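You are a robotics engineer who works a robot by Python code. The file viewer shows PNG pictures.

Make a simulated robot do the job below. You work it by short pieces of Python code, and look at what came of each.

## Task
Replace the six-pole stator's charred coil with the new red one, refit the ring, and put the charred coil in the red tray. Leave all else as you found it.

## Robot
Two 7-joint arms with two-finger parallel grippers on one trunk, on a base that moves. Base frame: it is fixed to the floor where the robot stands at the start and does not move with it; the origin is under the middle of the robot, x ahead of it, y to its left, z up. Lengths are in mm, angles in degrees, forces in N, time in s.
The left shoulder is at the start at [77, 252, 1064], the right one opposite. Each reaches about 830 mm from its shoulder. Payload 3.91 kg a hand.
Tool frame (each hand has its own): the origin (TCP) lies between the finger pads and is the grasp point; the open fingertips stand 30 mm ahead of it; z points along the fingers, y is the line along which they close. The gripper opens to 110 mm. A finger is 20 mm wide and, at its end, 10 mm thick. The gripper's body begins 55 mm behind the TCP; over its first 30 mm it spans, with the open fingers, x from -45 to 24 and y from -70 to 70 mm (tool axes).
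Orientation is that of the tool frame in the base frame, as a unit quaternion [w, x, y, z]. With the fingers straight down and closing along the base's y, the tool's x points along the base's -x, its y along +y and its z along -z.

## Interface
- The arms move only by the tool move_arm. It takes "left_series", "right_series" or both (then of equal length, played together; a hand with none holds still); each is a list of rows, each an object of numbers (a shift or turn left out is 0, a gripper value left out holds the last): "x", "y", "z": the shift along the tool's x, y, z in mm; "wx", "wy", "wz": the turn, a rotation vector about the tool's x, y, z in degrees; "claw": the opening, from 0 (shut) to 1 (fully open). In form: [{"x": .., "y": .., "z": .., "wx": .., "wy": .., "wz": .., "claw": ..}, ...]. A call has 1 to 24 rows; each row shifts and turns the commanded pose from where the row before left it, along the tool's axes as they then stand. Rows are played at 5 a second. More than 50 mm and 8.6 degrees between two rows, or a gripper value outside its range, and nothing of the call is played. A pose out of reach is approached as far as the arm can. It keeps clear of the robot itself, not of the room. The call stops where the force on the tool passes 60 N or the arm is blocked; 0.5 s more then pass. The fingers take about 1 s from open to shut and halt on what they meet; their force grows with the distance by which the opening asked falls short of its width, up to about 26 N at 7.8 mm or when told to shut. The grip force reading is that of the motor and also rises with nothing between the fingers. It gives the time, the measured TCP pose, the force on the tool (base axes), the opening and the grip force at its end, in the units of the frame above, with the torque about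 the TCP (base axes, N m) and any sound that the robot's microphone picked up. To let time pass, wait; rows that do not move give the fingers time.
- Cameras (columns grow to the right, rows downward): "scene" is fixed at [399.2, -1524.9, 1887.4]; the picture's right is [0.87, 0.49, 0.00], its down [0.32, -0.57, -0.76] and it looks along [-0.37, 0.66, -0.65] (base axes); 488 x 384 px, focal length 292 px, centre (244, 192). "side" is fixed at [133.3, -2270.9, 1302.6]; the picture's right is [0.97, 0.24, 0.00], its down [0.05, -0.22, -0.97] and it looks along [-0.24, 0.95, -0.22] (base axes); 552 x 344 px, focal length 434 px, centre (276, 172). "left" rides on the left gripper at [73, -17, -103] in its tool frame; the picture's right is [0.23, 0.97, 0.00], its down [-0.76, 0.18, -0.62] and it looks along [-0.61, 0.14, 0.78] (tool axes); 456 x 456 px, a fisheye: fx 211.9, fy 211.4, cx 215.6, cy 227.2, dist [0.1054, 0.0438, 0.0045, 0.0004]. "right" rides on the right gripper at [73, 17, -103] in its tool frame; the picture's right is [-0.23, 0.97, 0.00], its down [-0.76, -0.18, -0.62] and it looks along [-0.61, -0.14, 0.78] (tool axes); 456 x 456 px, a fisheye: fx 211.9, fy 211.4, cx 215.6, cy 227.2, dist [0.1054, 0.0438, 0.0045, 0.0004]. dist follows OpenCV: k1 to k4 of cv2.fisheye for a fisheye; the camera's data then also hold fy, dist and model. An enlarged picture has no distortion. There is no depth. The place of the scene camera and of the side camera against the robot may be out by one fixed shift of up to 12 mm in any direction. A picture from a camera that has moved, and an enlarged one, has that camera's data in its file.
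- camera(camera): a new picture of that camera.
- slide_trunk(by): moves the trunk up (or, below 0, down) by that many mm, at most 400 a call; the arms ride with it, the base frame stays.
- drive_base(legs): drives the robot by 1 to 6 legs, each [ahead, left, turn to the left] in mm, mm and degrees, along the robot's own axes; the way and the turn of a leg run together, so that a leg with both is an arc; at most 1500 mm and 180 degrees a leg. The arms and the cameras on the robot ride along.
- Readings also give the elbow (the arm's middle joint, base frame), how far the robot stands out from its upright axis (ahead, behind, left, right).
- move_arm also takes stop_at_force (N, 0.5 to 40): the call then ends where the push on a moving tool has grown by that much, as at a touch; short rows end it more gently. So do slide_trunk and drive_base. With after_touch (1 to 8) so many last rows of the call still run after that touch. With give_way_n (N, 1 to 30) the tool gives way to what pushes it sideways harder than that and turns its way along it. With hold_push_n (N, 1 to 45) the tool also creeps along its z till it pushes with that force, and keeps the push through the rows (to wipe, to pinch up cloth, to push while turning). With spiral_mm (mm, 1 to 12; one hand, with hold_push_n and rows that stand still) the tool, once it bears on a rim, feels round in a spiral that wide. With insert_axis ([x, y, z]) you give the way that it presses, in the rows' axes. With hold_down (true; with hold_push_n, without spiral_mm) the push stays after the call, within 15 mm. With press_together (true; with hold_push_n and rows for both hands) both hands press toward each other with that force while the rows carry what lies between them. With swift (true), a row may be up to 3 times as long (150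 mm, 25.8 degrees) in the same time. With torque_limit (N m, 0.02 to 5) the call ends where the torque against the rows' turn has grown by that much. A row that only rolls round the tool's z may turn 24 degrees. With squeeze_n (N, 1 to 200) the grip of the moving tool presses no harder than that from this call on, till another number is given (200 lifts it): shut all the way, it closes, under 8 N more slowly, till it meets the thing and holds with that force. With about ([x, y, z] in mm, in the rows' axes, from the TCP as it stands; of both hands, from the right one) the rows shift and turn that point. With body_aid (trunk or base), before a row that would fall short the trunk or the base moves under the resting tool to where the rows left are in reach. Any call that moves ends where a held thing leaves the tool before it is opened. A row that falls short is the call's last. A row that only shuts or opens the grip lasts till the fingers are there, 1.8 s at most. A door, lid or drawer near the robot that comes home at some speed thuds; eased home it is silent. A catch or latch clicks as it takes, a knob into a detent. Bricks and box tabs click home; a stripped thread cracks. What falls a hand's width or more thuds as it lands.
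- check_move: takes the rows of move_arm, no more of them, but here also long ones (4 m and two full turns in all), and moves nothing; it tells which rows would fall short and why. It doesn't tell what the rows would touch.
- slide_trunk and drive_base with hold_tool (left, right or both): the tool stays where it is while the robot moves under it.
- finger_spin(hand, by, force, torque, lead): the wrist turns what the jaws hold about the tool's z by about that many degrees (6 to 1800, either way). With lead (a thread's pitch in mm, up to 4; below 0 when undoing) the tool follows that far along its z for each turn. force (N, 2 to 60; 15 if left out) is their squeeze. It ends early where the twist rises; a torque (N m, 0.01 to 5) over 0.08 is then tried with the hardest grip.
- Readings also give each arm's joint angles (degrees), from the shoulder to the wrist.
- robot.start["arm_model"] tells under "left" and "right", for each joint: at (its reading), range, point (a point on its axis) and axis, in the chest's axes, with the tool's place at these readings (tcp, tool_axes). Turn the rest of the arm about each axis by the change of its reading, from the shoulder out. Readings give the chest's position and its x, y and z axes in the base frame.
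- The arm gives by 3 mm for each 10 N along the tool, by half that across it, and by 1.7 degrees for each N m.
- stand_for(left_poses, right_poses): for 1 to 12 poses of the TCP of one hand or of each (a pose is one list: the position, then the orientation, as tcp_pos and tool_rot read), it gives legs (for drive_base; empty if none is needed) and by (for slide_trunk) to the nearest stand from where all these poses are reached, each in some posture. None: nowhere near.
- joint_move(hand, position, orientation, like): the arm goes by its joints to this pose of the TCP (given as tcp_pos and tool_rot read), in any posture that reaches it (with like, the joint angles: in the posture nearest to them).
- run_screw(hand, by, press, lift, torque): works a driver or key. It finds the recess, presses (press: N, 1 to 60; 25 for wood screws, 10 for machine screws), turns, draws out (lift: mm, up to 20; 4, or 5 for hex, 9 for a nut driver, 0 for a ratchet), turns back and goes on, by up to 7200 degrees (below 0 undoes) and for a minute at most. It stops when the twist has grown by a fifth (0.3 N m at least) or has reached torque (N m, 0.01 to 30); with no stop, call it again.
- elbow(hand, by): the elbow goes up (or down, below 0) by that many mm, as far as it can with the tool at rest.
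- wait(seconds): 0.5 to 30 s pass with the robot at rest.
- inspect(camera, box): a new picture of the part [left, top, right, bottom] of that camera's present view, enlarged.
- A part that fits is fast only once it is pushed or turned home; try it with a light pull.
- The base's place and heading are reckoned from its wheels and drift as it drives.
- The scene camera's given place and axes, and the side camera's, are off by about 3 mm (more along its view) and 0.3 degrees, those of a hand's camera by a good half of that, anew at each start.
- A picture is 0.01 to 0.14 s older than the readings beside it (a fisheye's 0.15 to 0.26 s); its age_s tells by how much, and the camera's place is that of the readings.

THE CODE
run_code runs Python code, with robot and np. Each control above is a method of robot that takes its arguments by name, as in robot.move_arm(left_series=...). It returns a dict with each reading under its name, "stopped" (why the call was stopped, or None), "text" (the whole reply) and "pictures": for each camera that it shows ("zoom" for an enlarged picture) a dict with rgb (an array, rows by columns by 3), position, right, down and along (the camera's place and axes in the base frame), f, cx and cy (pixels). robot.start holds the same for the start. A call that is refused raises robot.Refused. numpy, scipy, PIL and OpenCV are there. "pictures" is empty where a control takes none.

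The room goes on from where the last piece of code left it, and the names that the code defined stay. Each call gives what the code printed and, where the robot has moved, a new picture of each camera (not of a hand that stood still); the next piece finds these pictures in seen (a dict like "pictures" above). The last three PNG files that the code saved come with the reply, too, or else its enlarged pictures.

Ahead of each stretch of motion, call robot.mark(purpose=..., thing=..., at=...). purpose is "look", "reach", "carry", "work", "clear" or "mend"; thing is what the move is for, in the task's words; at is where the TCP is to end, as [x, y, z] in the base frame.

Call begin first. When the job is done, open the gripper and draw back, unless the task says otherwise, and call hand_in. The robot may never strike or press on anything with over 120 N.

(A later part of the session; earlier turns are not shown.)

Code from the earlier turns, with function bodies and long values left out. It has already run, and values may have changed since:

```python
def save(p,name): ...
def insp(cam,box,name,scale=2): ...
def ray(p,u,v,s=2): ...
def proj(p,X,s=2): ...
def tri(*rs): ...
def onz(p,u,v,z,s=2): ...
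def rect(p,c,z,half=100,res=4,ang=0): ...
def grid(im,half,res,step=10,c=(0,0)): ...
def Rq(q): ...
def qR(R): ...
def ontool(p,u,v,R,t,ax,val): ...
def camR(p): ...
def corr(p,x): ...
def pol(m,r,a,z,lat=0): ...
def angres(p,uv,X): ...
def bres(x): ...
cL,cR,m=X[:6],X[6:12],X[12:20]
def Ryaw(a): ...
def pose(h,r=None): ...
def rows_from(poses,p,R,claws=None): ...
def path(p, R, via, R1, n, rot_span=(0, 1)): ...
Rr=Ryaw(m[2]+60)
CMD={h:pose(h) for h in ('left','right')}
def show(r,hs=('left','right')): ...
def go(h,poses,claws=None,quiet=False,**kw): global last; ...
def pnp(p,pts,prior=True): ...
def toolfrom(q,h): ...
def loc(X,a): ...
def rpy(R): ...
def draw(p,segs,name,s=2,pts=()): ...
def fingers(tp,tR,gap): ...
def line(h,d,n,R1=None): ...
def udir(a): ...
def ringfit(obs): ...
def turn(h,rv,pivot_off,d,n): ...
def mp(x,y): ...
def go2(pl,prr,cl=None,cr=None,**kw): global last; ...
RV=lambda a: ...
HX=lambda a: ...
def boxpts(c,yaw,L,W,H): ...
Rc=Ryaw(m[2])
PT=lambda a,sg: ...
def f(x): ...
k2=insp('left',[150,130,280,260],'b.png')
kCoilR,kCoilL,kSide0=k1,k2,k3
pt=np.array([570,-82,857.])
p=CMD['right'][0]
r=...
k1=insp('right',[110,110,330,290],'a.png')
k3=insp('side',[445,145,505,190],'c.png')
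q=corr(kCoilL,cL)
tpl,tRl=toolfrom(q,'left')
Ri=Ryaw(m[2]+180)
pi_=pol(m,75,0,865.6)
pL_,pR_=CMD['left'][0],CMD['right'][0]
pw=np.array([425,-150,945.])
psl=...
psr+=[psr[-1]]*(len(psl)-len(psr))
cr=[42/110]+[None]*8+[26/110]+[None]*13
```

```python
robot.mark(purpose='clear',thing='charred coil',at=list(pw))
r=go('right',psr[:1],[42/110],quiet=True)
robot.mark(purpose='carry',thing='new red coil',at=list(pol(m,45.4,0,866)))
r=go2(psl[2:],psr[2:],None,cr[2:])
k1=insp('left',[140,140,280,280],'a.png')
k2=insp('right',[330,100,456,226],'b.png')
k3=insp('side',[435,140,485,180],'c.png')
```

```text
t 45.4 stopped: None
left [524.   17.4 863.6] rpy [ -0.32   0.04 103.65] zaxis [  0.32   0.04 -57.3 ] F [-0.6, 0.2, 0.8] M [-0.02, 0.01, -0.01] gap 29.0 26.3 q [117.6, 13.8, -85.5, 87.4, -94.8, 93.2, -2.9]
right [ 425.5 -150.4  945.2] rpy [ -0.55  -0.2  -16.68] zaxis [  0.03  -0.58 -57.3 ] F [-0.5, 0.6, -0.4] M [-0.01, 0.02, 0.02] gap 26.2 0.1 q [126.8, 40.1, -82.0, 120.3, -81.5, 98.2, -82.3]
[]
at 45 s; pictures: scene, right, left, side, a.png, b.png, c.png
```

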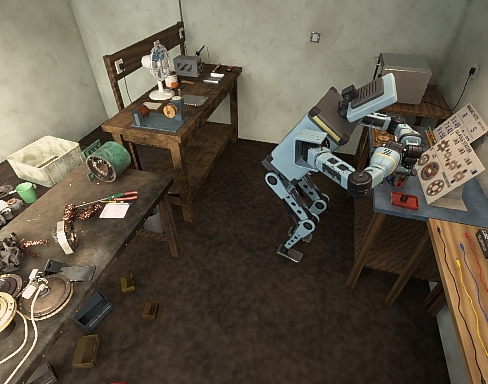

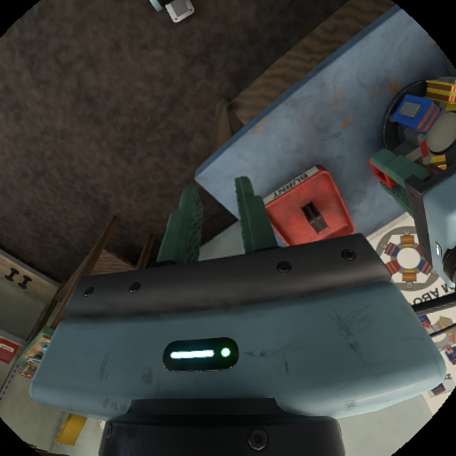

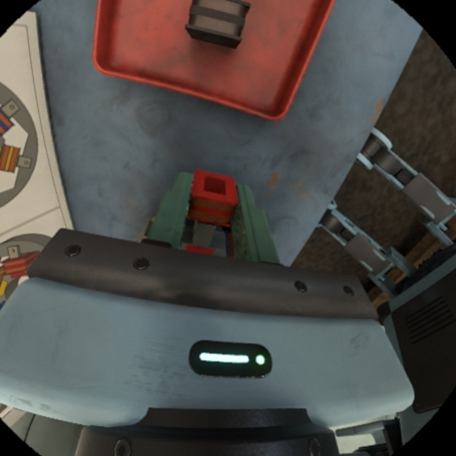

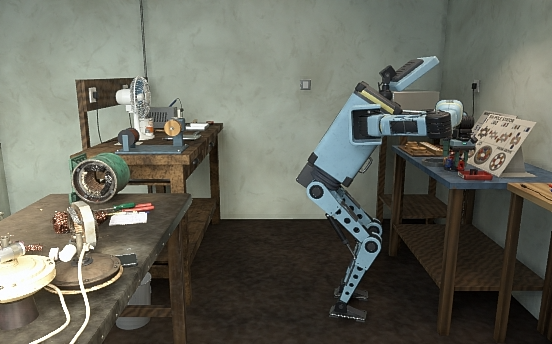

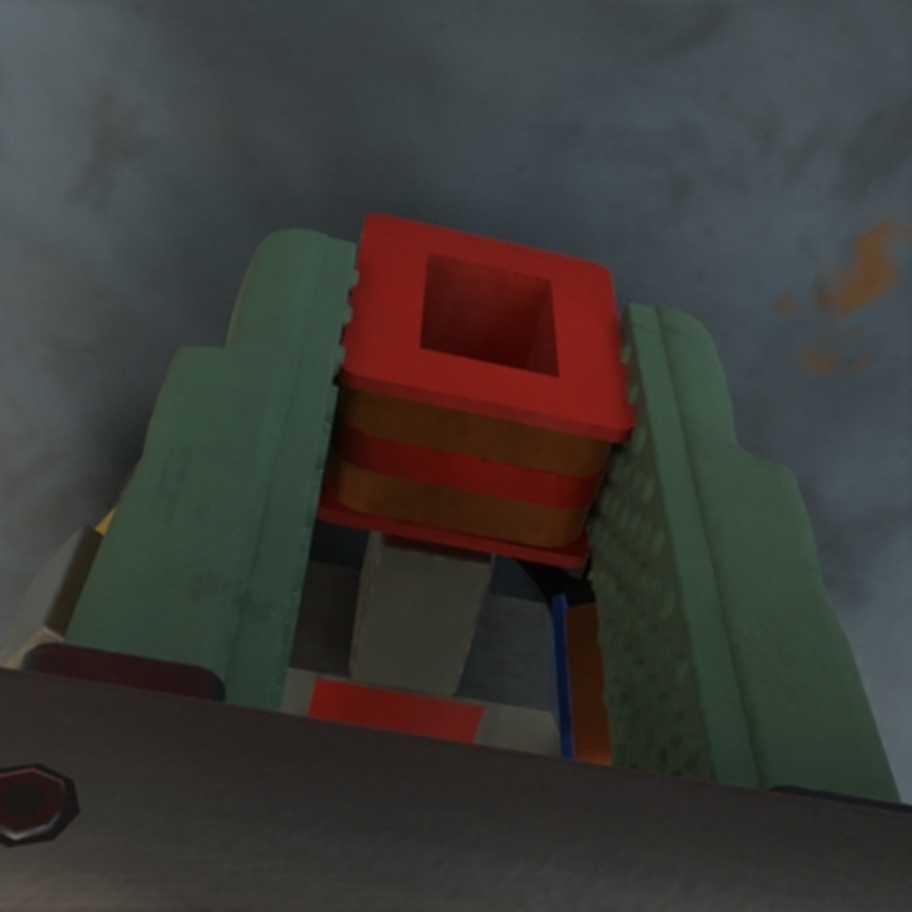

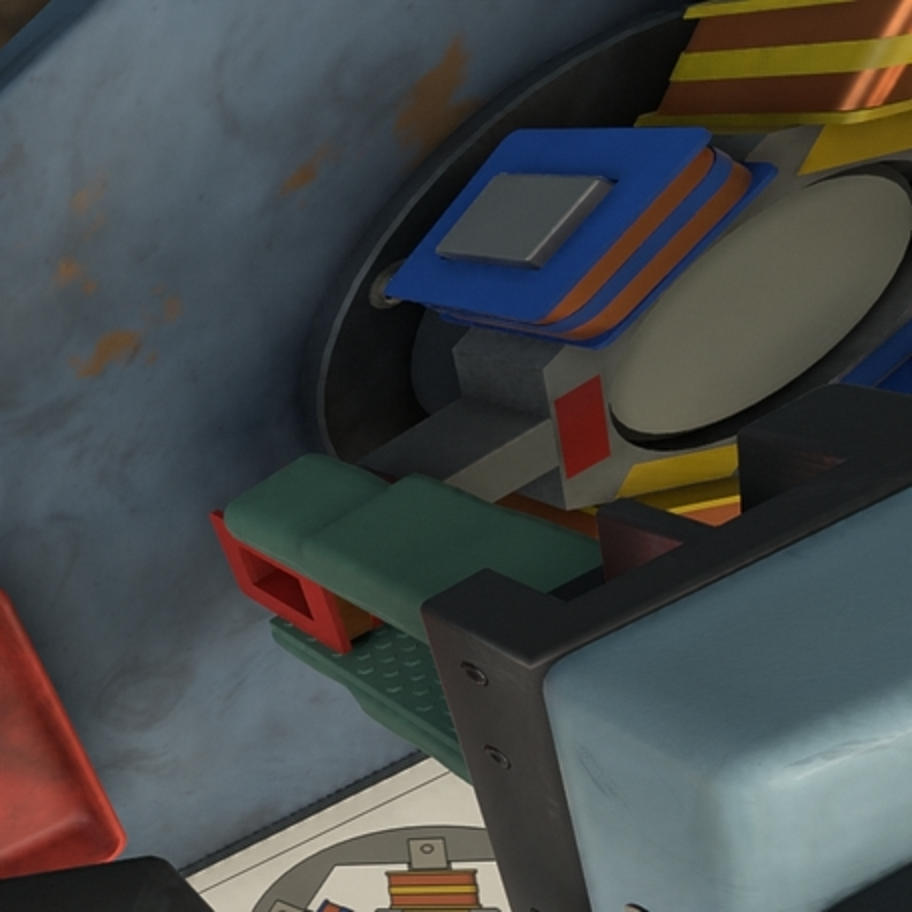

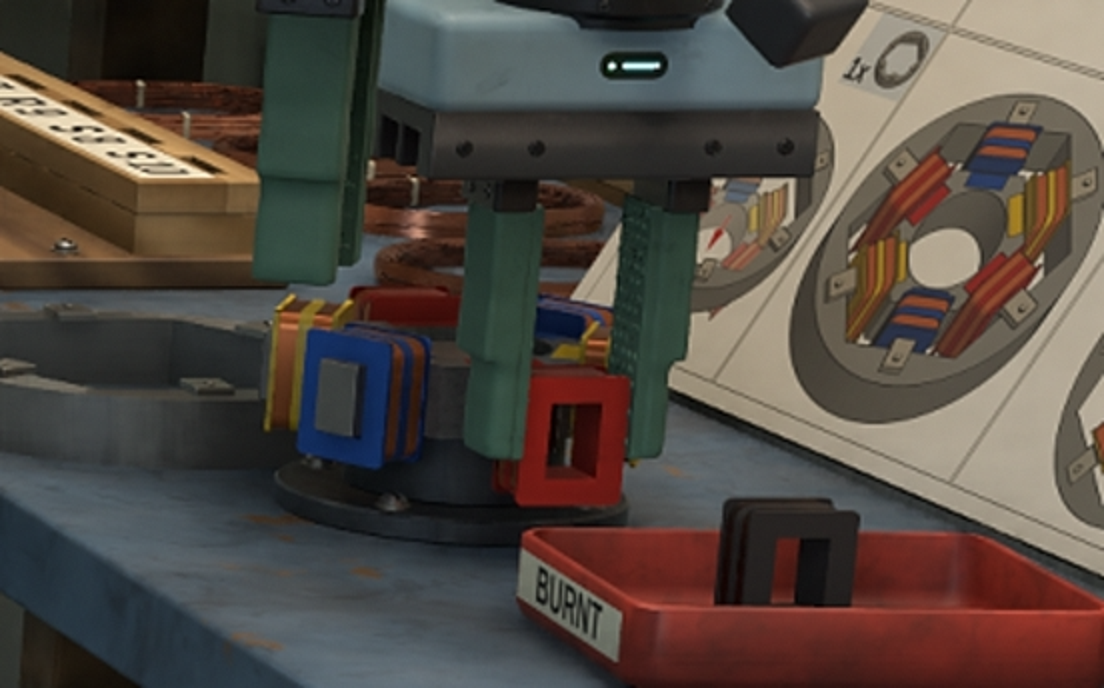

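```python
q=corr(k1,cL); tpl,tRl=toolfrom(q,'left')
print('hole',[ontool(q,*uv,tRl,tpl,0,6.84) for uv in [(428,254),(551,280),(560,377),(420,348)]])
for z in (13,14,15):
    pts=[ontool(q,*uv,tRl,tpl,2,z) for uv in [(382,546),(493,564),(455,696),(352,681),(316,680),(483,707),(552,711)]]
    print(z,[p[:2] for p in pts],np.linalg.norm(pts[4]-pts[5]))
print(loc(tpl,0),loc(pose('left')[0],0),rpy(tRl))
# side camera, tied to the pole face in the earlier picture
def onu(p,uv,u):
    o,d=ray(p,*uv); n=udir(0); return loc(o+d*(u-(o-np.r_[m[:2],0])@n)/(d@n),0)
pf=np.array([onu(kSide0,uv,55.3) for uv in [(602,467),(648,467),(644,537),(598,537)]]); print(pf,pf.mean(0))
hf=np.array([onu(k3,uv,82.3) for uv in [(551,404),(603,404),(596,476),(545,476)]]); print(hf,hf.mean(0)-pf.mean(0))
k4=insp('side',[455,155,475,175],'c.png')
```

```text
hole [array([ 6.84, -7.1 , 37.16]), array([ 6.84,  7.48, 37.38]), array([ 6.84,  7.71, 15.17]), array([ 6.84, -6.97, 15.15])]
13 [array([-17.31,  -6.44]), array([-16.95,   6.19]), array([-38.09,   6.33]), array([-38.5 ,  -6.37]), array([-39.34, -10.65]), array([-39.13,  10.09]), array([-37.84,  18.56])] 20.743163526253475
14 [array([-18.08,  -6.37]), array([-17.72,   6.36]), array([-39.04,   6.51]), array([-39.46,  -6.3 ]), array([-40.31, -10.62]), array([-40.09,  10.3 ]), array([-38.79,  18.85])] 20.92422119806636
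15 [array([-18.85,  -6.31]), array([-18.49,   6.54]), array([-39.99,   6.69]), array([-40.41,  -6.24]), array([-41.27, -10.59]), array([-41.06,  10.51]), array([-39.74,  19.13])] 21.105278869879243
[77.17 -1.   13.82] [76.15  0.05 13.22] [ -0.24  -0.06 103.75]
[[ 55.3  -15.62   9.57]
 [ 55.3   -2.17   9.58]
 [ 55.3   -1.35 -11.41]
 [ 55.3  -14.83 -11.43]] [55.3  -8.49 -0.92]
[[ 82.3  -16.24   8.33]
 [ 82.3   -1.21   8.35]
 [ 82.3   -1.18 -13.01]
 [ 82.3  -15.96 -13.02]] [27.   -0.15 -1.41]
at 45 s; pictures: c.png
```

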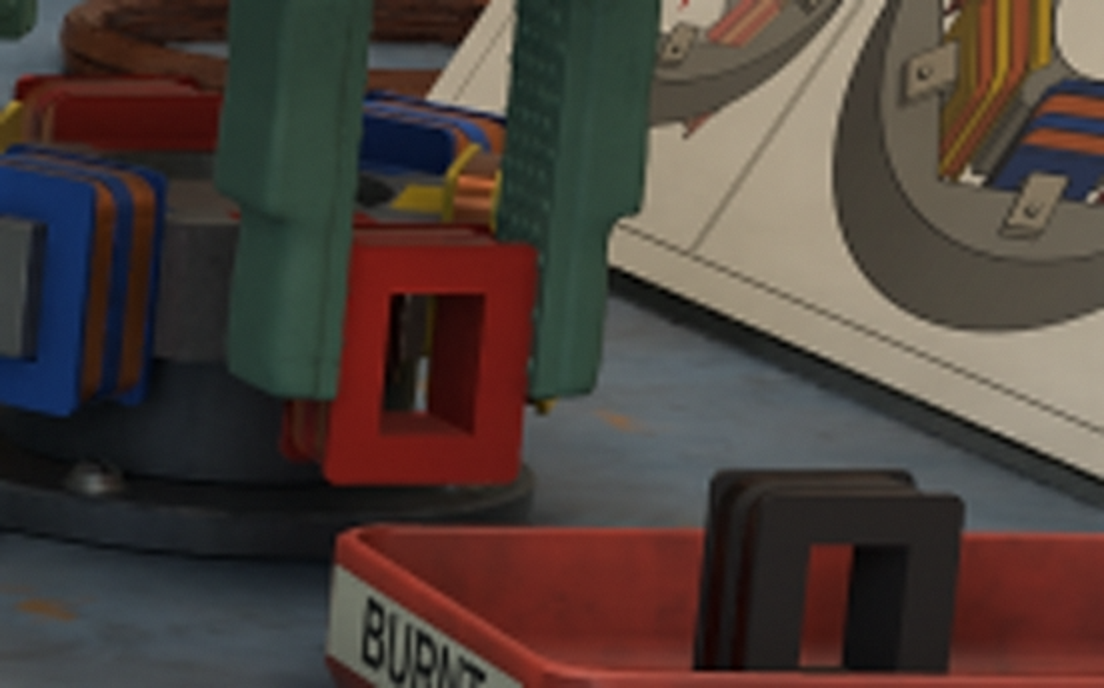

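```python
robot.mark(purpose='work',thing='new red coil',at=list(pol(m,45.4,0,867)))
p=CMD['left'][0]; PRE=p.copy()
ps=[(p-udir(0)*u+[0,0,1.7],Ri) for u in (2,5,7.5,10,13,17,21,25,27.5,29.5,31,32)]
r=go('left',ps,stop_at_force=6)
print(loc(pose('left')[0],0)); print(r['text'].split('\n')[-4:])
k1=insp('left',[140,140,280,280],'a.png')
k2=insp('right',[330,70,456,196],'b.png')
k3=insp('side',[445,150,475,175],'c.png')
```

```text
t 48.0 stopped: None
left [515.8  48.9 865.9] rpy [ -0.23   0.11 103.65] zaxis [  0.25  -0.05 -57.3 ] F [2.0, -2.0, -0.5] M [-0.01, -0.03, 0.0] gap 29.0 26.0 q [117.3, 19.3, -85.0, 93.1, -94.5, 93.5, -2.7]
[43.61 -0.45 15.52]
['robot x, y, heading: [0.2, -1.5, -0.1]', 'stands out: [576.0, 311.0, 396.0, 510.0]', 'chest position: [58.2, 0.3, 1074.0]', 'chest axes: [[0.8465, 0.0, -0.5323], [0.0001, 1.0, 0.0001], [0.5323, -0.0001, 0.8465]]']
at 48 s; pictures: scene, left, side, a.png, b.png, c.png
```

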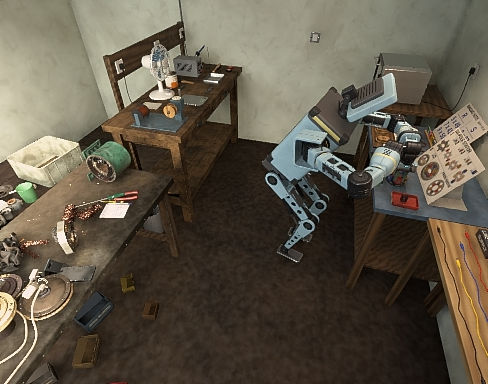

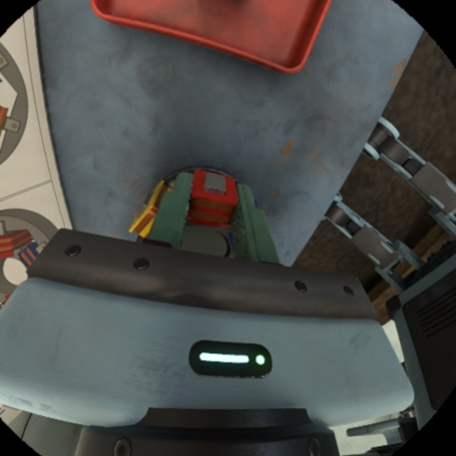

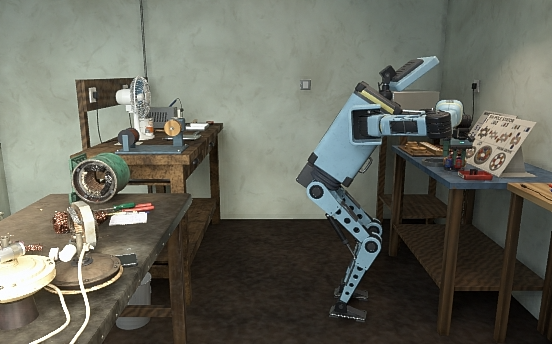

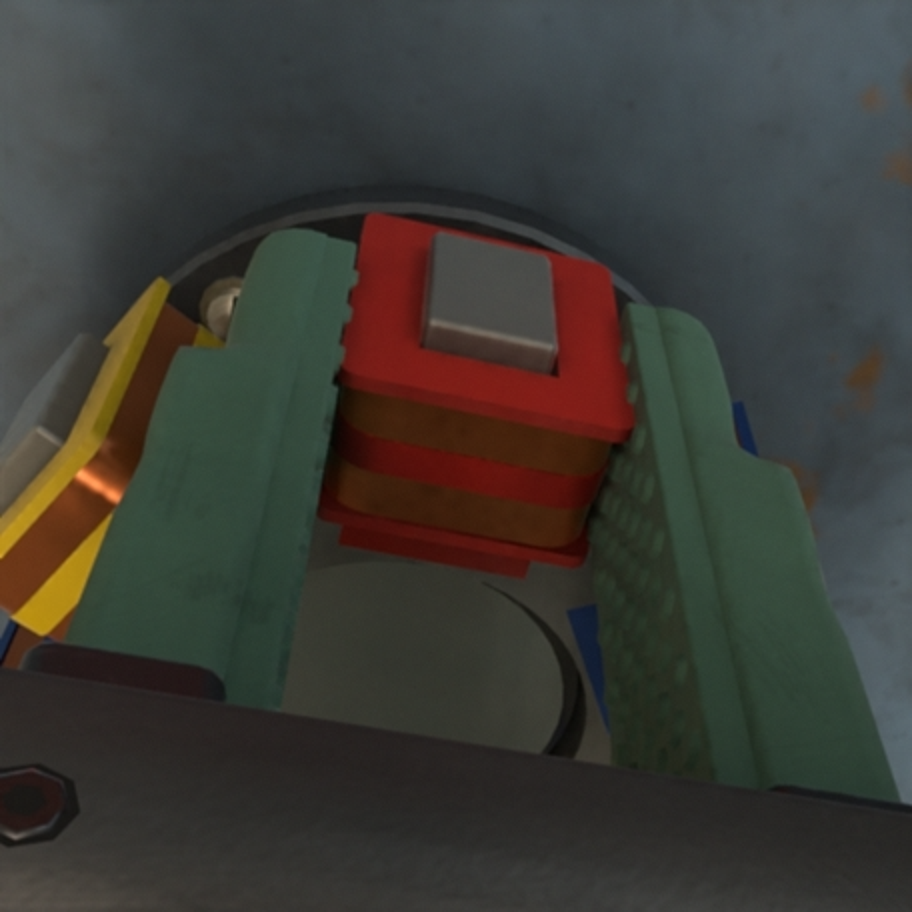

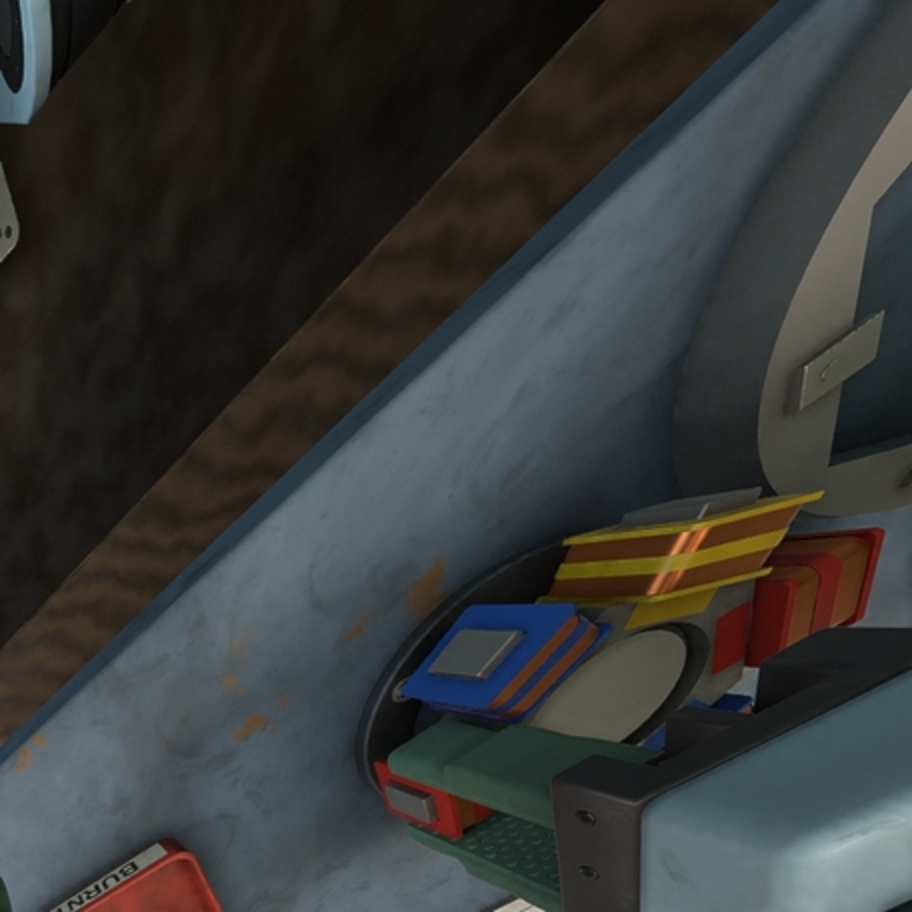

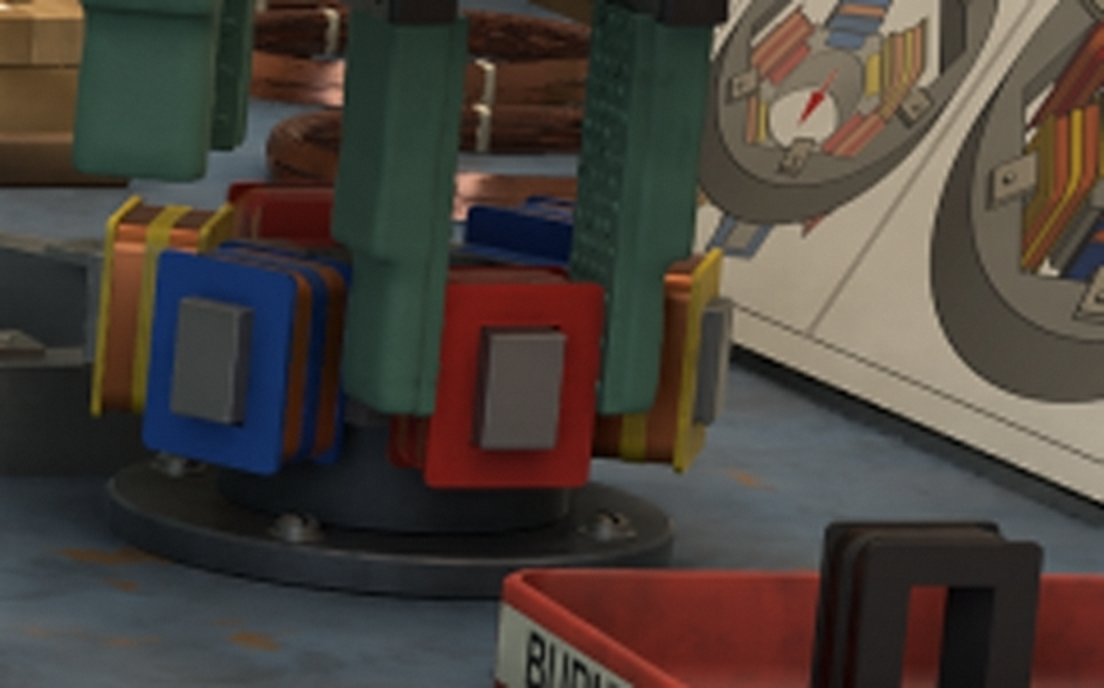

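```python
q=corr(k1,cL); tpl,tRl=toolfrom(q,'left')
for z in (15.5,16,16.5):
    print(z,[ontool(q,*uv,tRl,tpl,2,z)[:2] for uv in [(427,321),(555,346),(338,545),(526,578)]],[ontool(q,*uv,tRl,tpl,2,z+20.3)[:2] for uv in [(436,231),(549,254)]])
k2=insp('right',[385,70,456,170],'b.png')
k3=insp('scene',[380,155,420,195],'c.png')
```

```text
15.5 [array([ 9.8 , -6.86]), array([10.01,  6.35]), array([-20.24, -11.18]), array([-20.01,  10.83])] [array([10.39, -6.84]), array([10.62,  6.2 ])]
16 [array([ 9.54, -6.83]), array([9.75, 6.43]), array([-20.63, -11.16]), array([-20.39,  10.93])] [array([10.17, -6.81]), array([10.4 ,  6.27])]
16.5 [array([ 9.27, -6.8 ]), array([9.49, 6.52]), array([-21.02, -11.15]), array([-20.78,  11.04])] [array([ 9.95, -6.79]), array([10.18,  6.35])]
at 48 s; pictures: b.png, c.png
```

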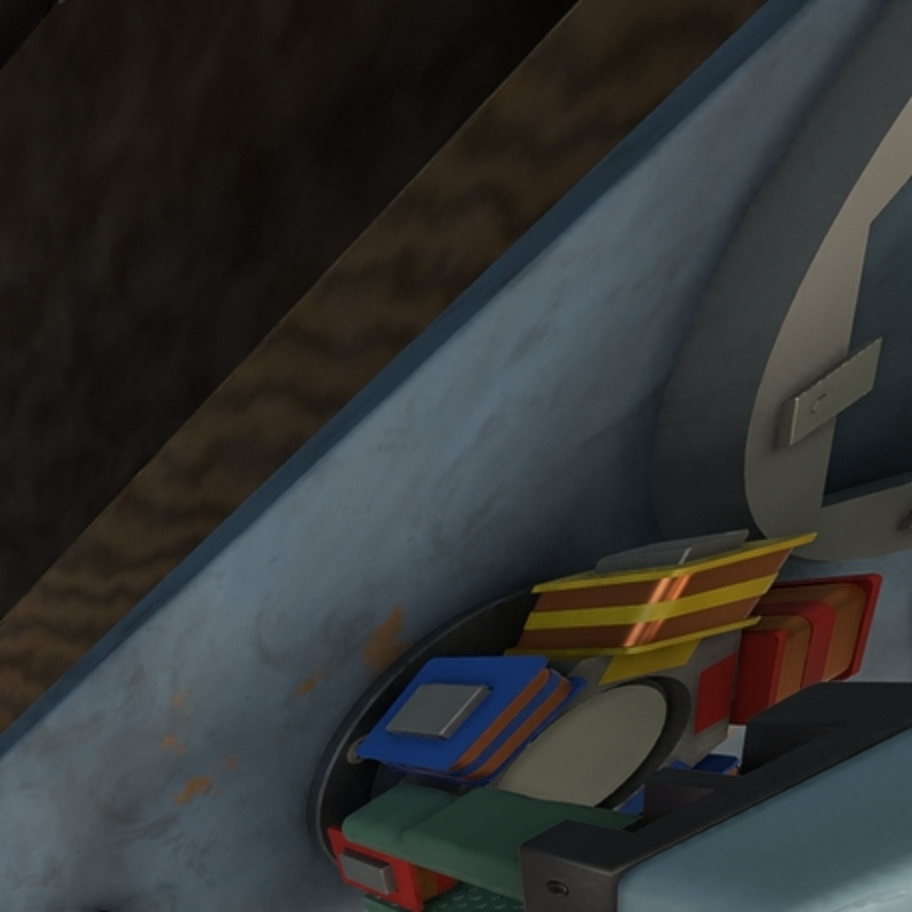

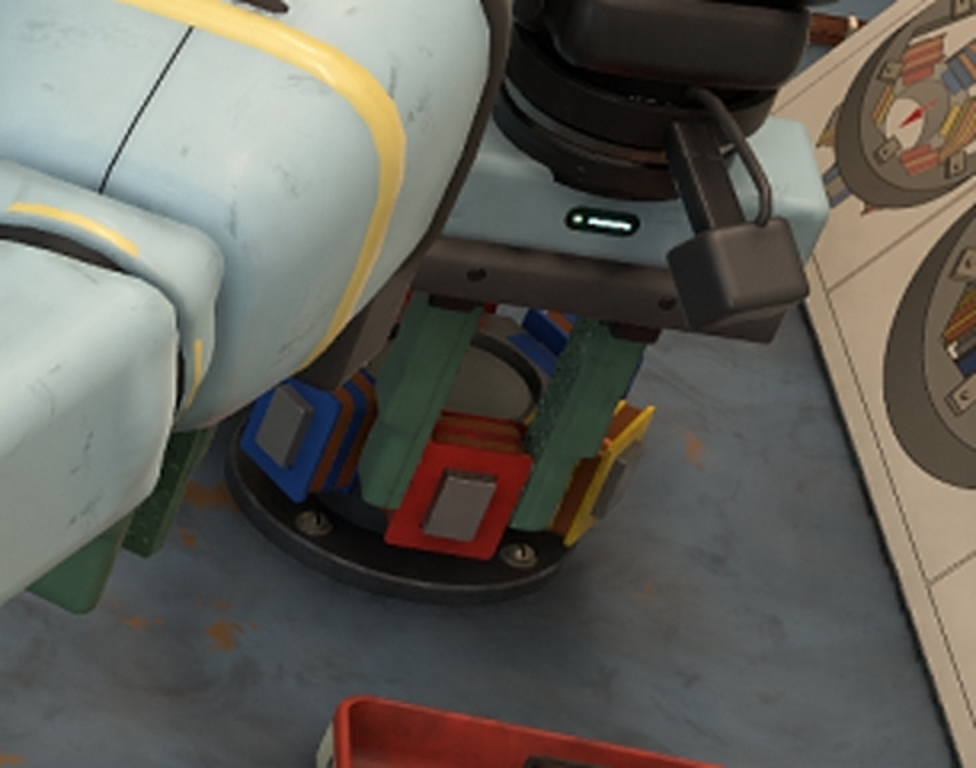

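```python
ps=line('left',-udir(0)*1.6+[0,0,-0.4],3)
r=go('left',ps+[ps[-1]]*2,stop_at_force=7)
print(loc(pose('left')[0],0)); print([l for l in r['text'].split('\n') if 'mean' in l or 'sound' in l or 'click' in l])
k1=insp('left',[140,140,280,280],'a.png')
k3=insp('side',[445,150,475,175],'c.png')
```

```text
t 49.1 stopped: None
left [515.7  49.3 866.4] rpy [ -0.23   0.11 103.65] zaxis [  0.25  -0.05 -57.3 ] F [0.2, -4.9, -0.6] M [-0.06, -0.01, 0.03] gap 29.0 25.8 q [117.3, 19.5, -85.0, 93.3, -94.5, 93.5, -2.8]
[43.2  -0.46 16.02]
['left_mean force: [0.49, -4.17, -1.03]', 'right_mean force: [0.06, 0.32, 0.26]']
at 49 s; pictures: scene, side, a.png, c.png
```

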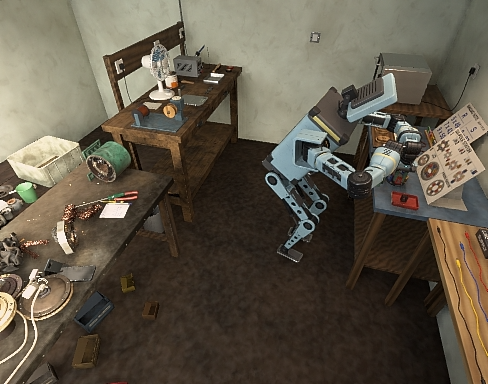

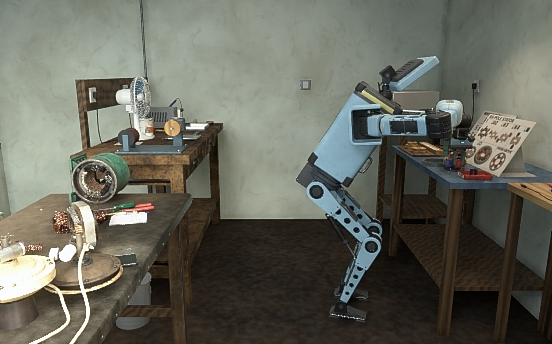

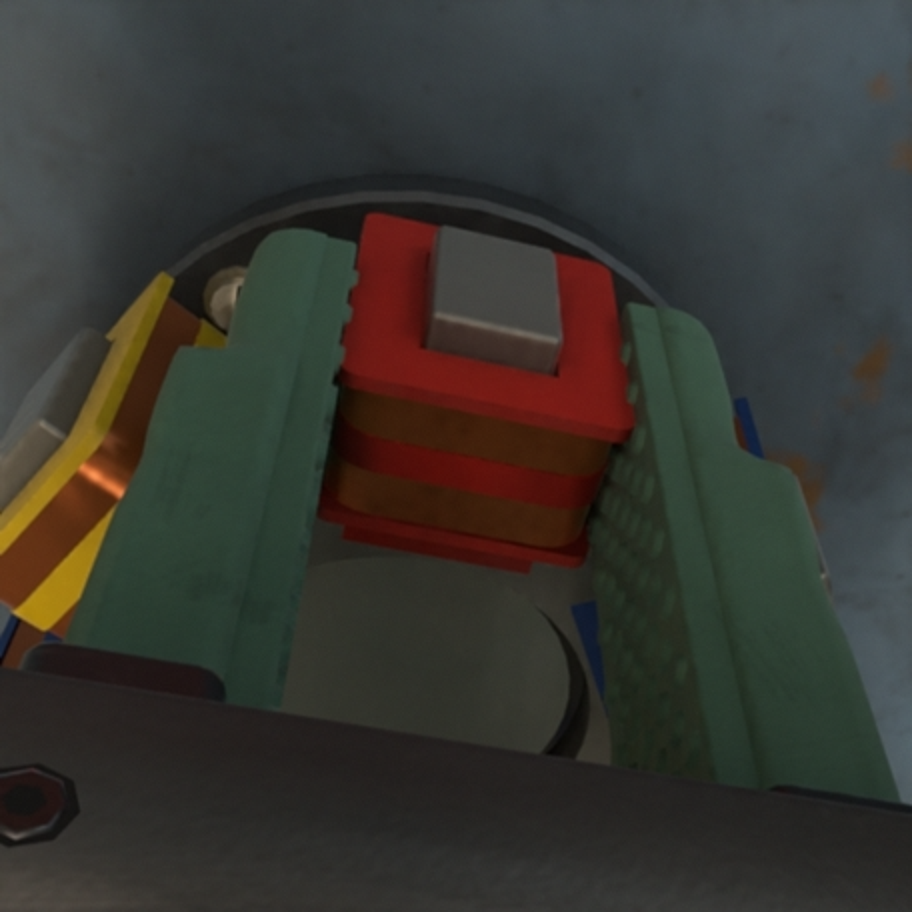

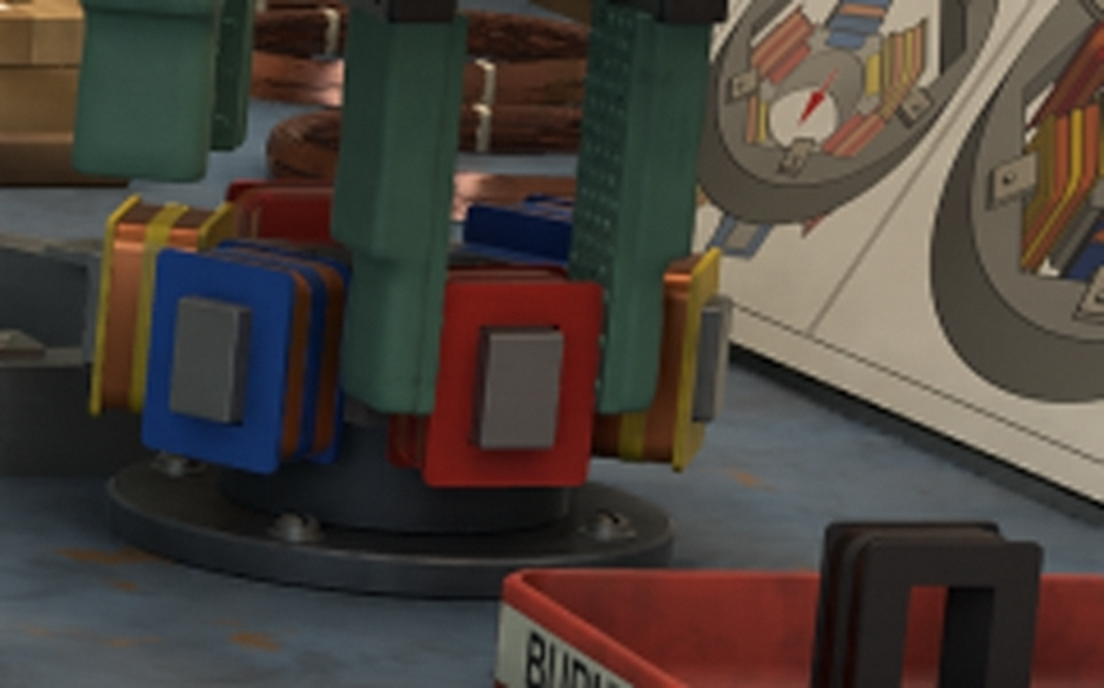

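```python
ps=line('left',-udir(0)*1.8,3)
r=go('left',ps+[ps[-1]]*2,stop_at_force=10)
print(loc(pose('left')[0],0)); print([l for l in r['text'].split('\n') if 'mean' in l or 'sound' in l or 'click' in l])
k1=insp('left',[140,140,280,280],'a.png')
k3=insp('side',[445,150,475,175],'c.png')
```

```text
t 50.3 stopped: None
left [515.6  49.4 866.4] rpy [ -0.12   0.34 103.65] zaxis [  0.2  -0.3 -57.3] F [2.4, -7.3, -0.8] M [-0.1, 0.0, 0.02] gap 29.0 26.3 q [117.3, 19.7, -84.9, 93.6, -94.5, 93.3, -2.8]
[43.07 -0.53 16.02]
['left_mean force: [1.89, -7.98, -0.87]', 'right_mean force: [0.07, 0.18, 0.08]']
at 50 s; pictures: scene, side, a.png, c.png
```

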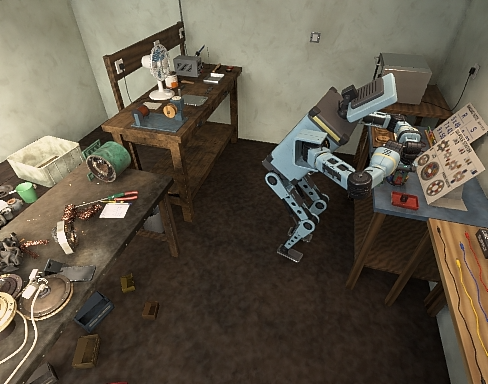

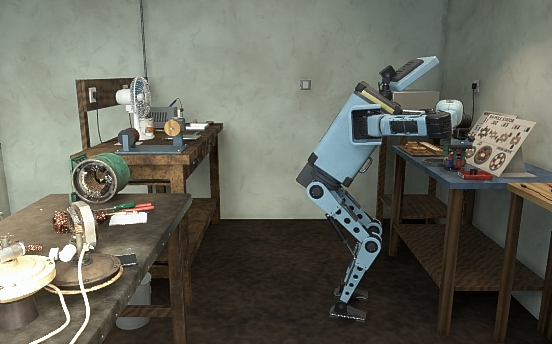

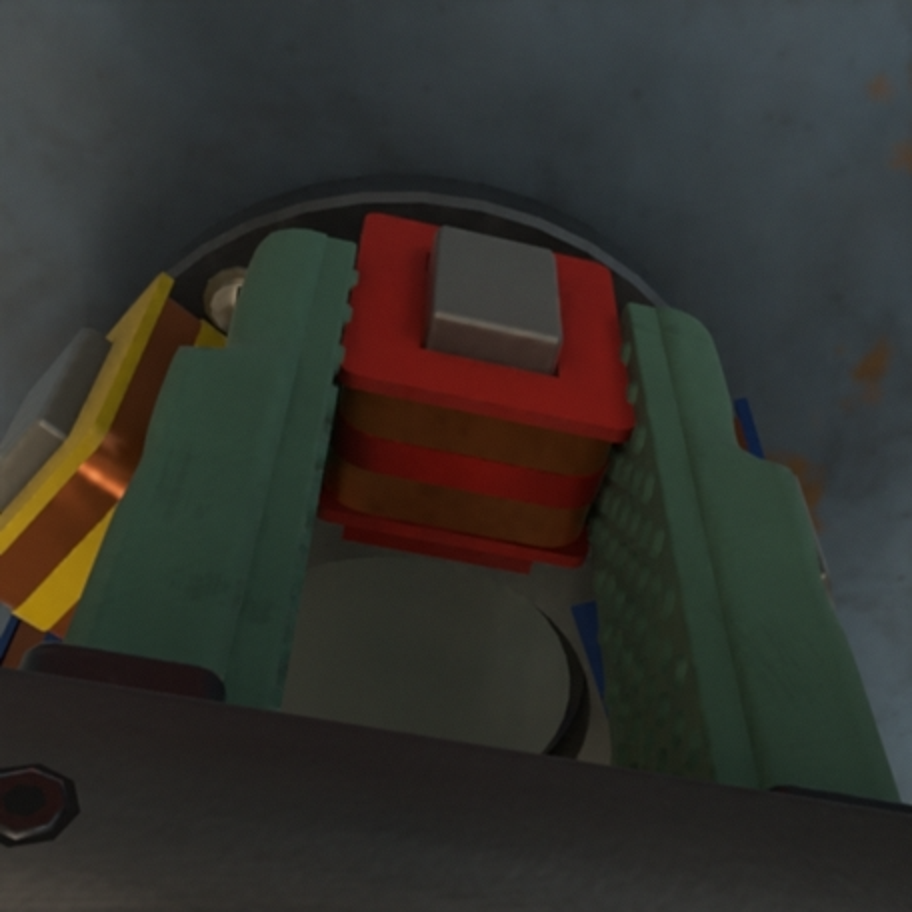

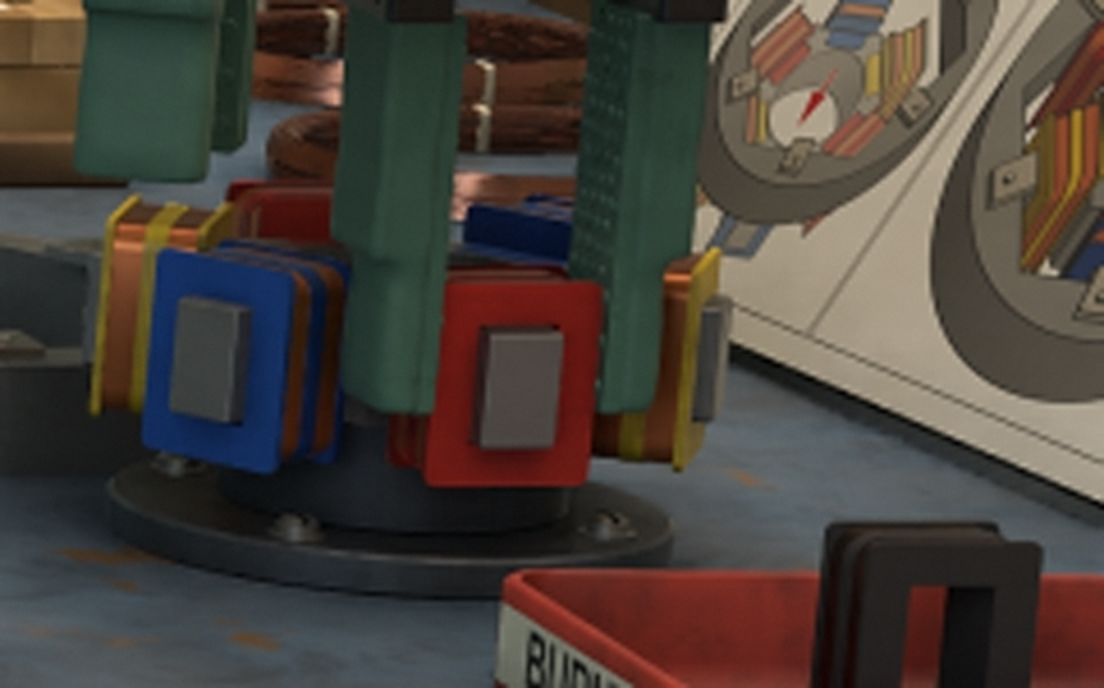

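```python
robot.mark(purpose='clear',thing='new red coil',at=list(CMD['left'][0]+udir(0)*4+[0,0,40]))
p=CMD['left'][0]
r=go('left',[(p+udir(0)*3.0+[0,0,-0.4],Ri),(p+udir(0)*3.0+[0,0,-0.4],Ri),(p+udir(0)*4.2+[0,0,5],Ri),(p+udir(0)*4.2+[0,0,18],Ri),(p+udir(0)*4.2+[0,0,34],Ri)],[None,39/110,None,None,None])
k1=insp('left',[110,90,310,270],'a.png')
k3=insp('side',[445,150,475,175],'c.png')
pL_,pR_=CMD['left'][0],CMD['right'][0]
gl=np.array([445,273.4,839.]); gr=np.array([407.8,145.2,840.])
psl=path(pL_,Ri,[pL_+[0,0,25],gl+[0,0,70],gl+[0,0,85],gl+[0,0,85],gl],Rr,20,(0.0,0.82))
psr=[CMD['right']]*3+path(pR_,Rr,[np.array([390,0,935.]),gr+[0,0,85],gr+[0,0,85],gr],Rr,17)
for (a,Ra),(b,Rb) in zip(psl,psr): print(a,rpy(Ra)[2].round(0),b,np.linalg.norm(a-b).round(0))
cl=[None]*3+[26/110]+[None]*16
rl=rows_from(psl,*CMD['left'],cl); print(max(abs(x['wz']) for x in rl))
print(robot.check_move(left_series=rl,right_series=rows_from(psr,*CMD['right']))['text'])
```

```text
t 51.9 stopped: None
left [516.3  46.9 901.3] rpy [ -0.02  -0.16 103.81] zaxis [ -0.02   0.16 -57.3 ] F [-0.2, 0.8, 0.4] M [0.02, -0.02, -0.02] gap 39.1 0.0 q [120.2, 18.8, -82.9, 92.5, -91.6, 96.8, -2.8]
[515.04  52.76 905.63] 101.0 [ 425. -150.  945.] 225.0
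[511.22  64.78 909.43] 94.0 [ 425. -150.  945.] 234.0
[506.28  80.34 911.82] 86.0 [ 425. -150.  945.] 247.0
[501.31  96.01 913.31] 78.0 [ 422.96 -140.96  944.4 ] 252.0
[496.32 111.71 914.33] 70.0 [ 419.26 -122.81  943.18] 249.0
[491.34 127.42 915.08] 62.0 [415.29 -99.99 941.65] 241.0
[486.35 143.15 915.64] 54.0 [412.   -77.07 940.09] 234.0
[481.35 158.87 916.06] 46.0 [409.32 -54.06 938.5 ] 226.0
[476.36 174.6  916.38] 38.0 [407.21 -31.01 936.85] 218.0
[471.37 190.33 916.59] 31.0 [405.64  -7.92 935.09] 210.0
[466.37 206.07 916.66] 23.0 [404.58  15.19 933.17] 201.0
[461.38 221.8  916.52] 15.0 [404.    38.29 930.97] 193.0
[456.39 237.52 915.9 ] 7.0 [403.89  61.35 928.28] 184.0
[451.43 253.13 914.  ] -1.0 [404.25  84.27 924.68] 176.0
[447.   267.11 907.05] -9.0 [405.07 106.79 919.18] 166.0
[445.32 272.4  891.79] -16.0 [406.28 127.58 909.17] 151.0
[445.04 273.27 875.31] -16.0 [407.37 140.94 890.67] 138.0
[445.   273.39 858.81] -16.0 [407.75 144.73 867.85] 134.0
[445.  273.4 845.6] -16.0 [407.8  145.19 849.28] 134.0
[445.  273.4 839. ] -16.0 [407.8 145.2 840. ] 133.0
7.953340402969266
every row is in reach
at 52 s; pictures: scene, left, side, a.png, c.png
```

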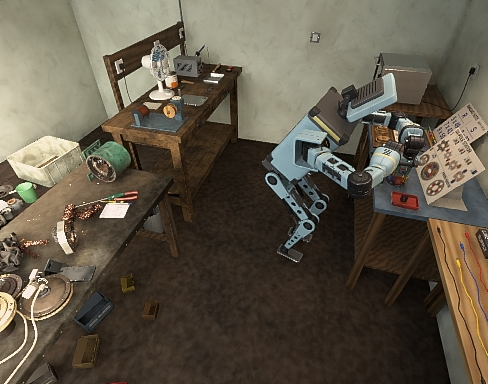

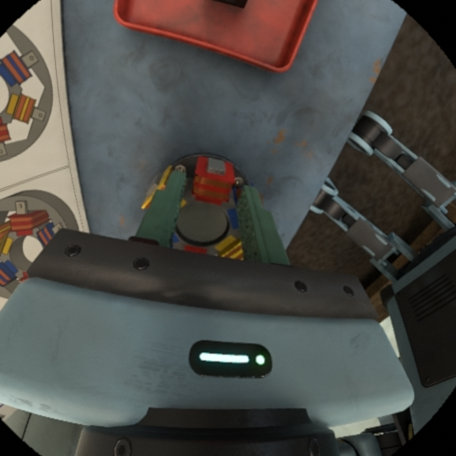

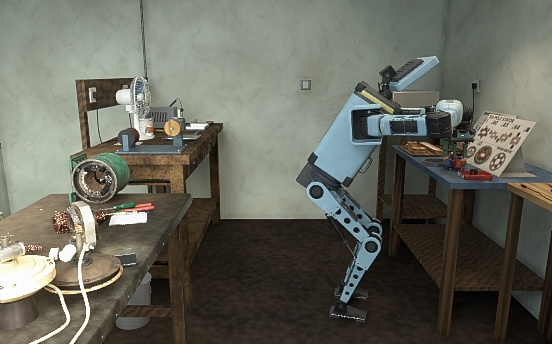

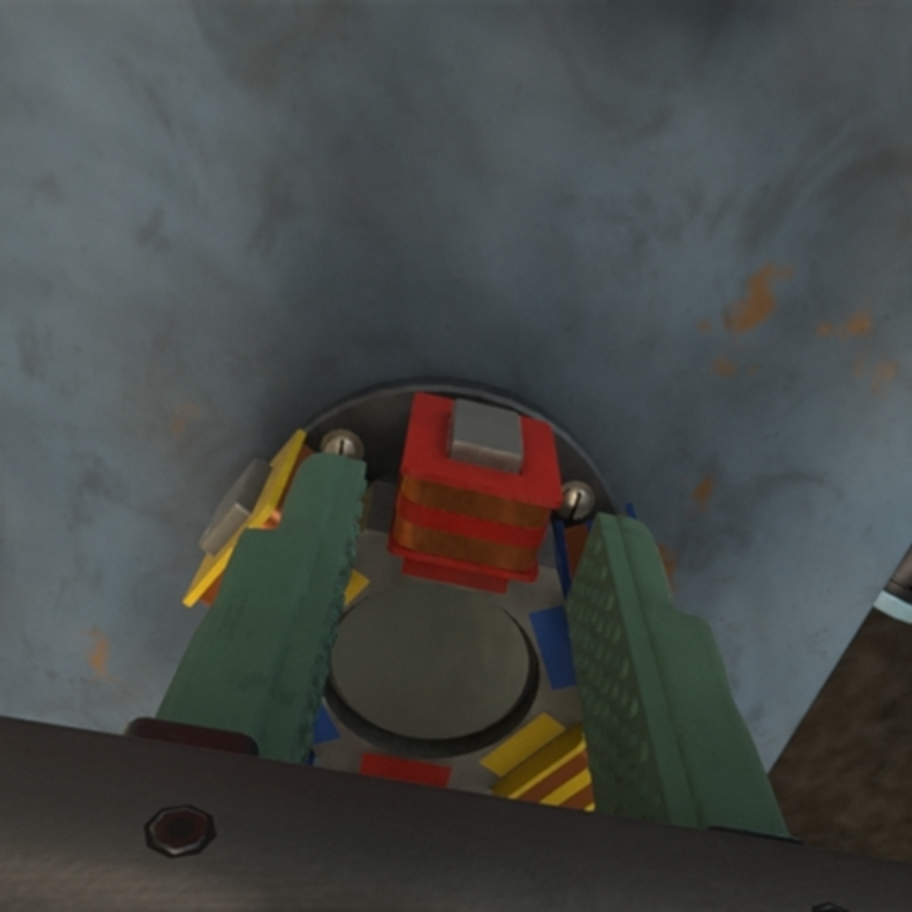

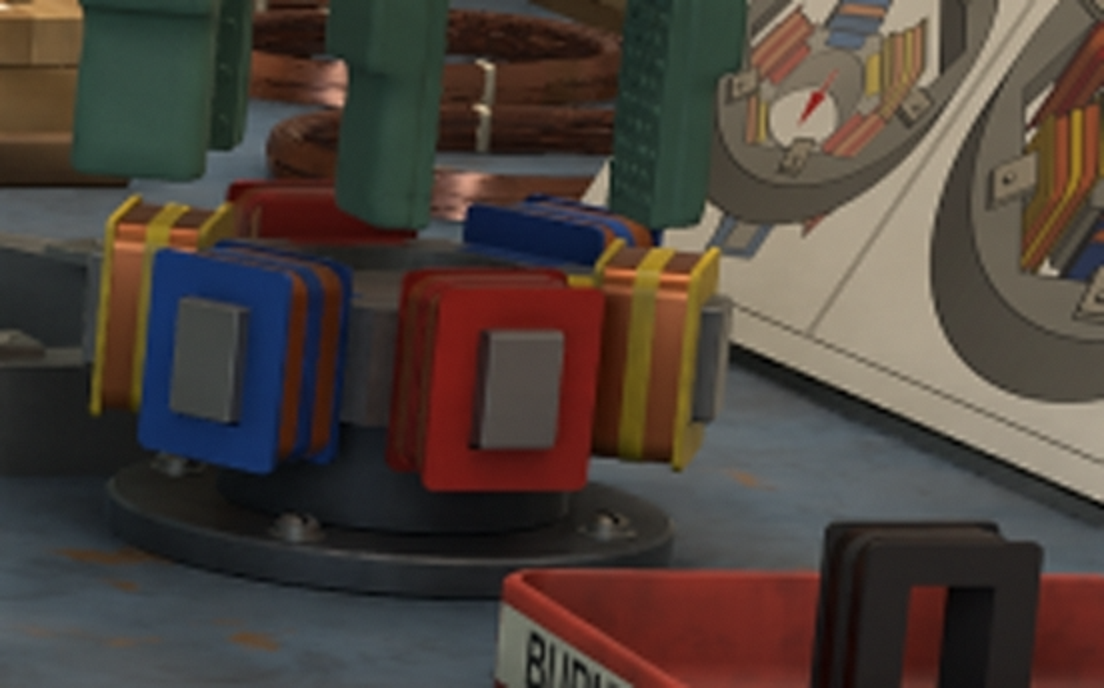

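```python
gl=np.array([445,273.4,862.]); gr=np.array([407.8,145.2,863.])
psl=path(pL_,Ri,[pL_+[0,0,25],gl+[0,0,50],gl+[0,0,55],gl],Rr,18,(0.0,0.92))
psr=[CMD['right']]*3+path(pR_,Rr,[np.array([395,0,935.]),gr+[0,0,55],gr],Rr,15)
cl=[None]*3+[26/110]+[None]*14
print([(int(rpy(Ra)[2]),int(np.linalg.norm(a-b)),int(a[2])) for (a,Ra),(b,Rb) in zip(psl,psr)])
assert max(abs(x['wz']) for x in rows_from(psl,*CMD['left']))<8.6
robot.mark(purpose='reach',thing='ring',at=[445,273.4,835])
r=go2(psl,psr,cl)
k1=insp('left',[15,40,255,280],'a.png')
k2=insp('right',[200,45,430,275],'b.png')
```

```text
[(100, 225, 905), (94, 233, 909), (86, 246, 912), (78, 250, 913), (70, 246, 914), (62, 238, 915), (54, 230, 915), (46, 221, 915), (38, 212, 914), (30, 203, 913), (22, 194, 912), (14, 185, 911), (6, 176, 908), (-1, 167, 904), (-9, 157, 896), (-16, 144, 881), (-16, 135, 868), (-16, 133, 862)]
t 55.9 stopped: None
left [444.3 271.8 861.2] rpy [  0.1    0.13 -16.1 ] zaxis [ -0.1    0.13 -57.3 ] F [-0.3, 0.8, -0.3] M [0.01, 0.0, -0.02] gap 26.2 0.2 q [112.8, 59.8, -81.5, 120.9, -93.9, 92.8, -135.6]
right [409.  143.4 861.6] rpy [ -0.7    0.02 -16.44] zaxis [ -0.21  -0.66 -57.3 ] F [1.2, 0.1, 0.2] M [0.0, 0.01, 0.03] gap 26.2 0.0 q [121.4, -10.5, -91.8, 82.9, -90.3, 88.9, -70.2]
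[]
at 56 s; pictures: scene, right, left, side, a.png, b.png
```

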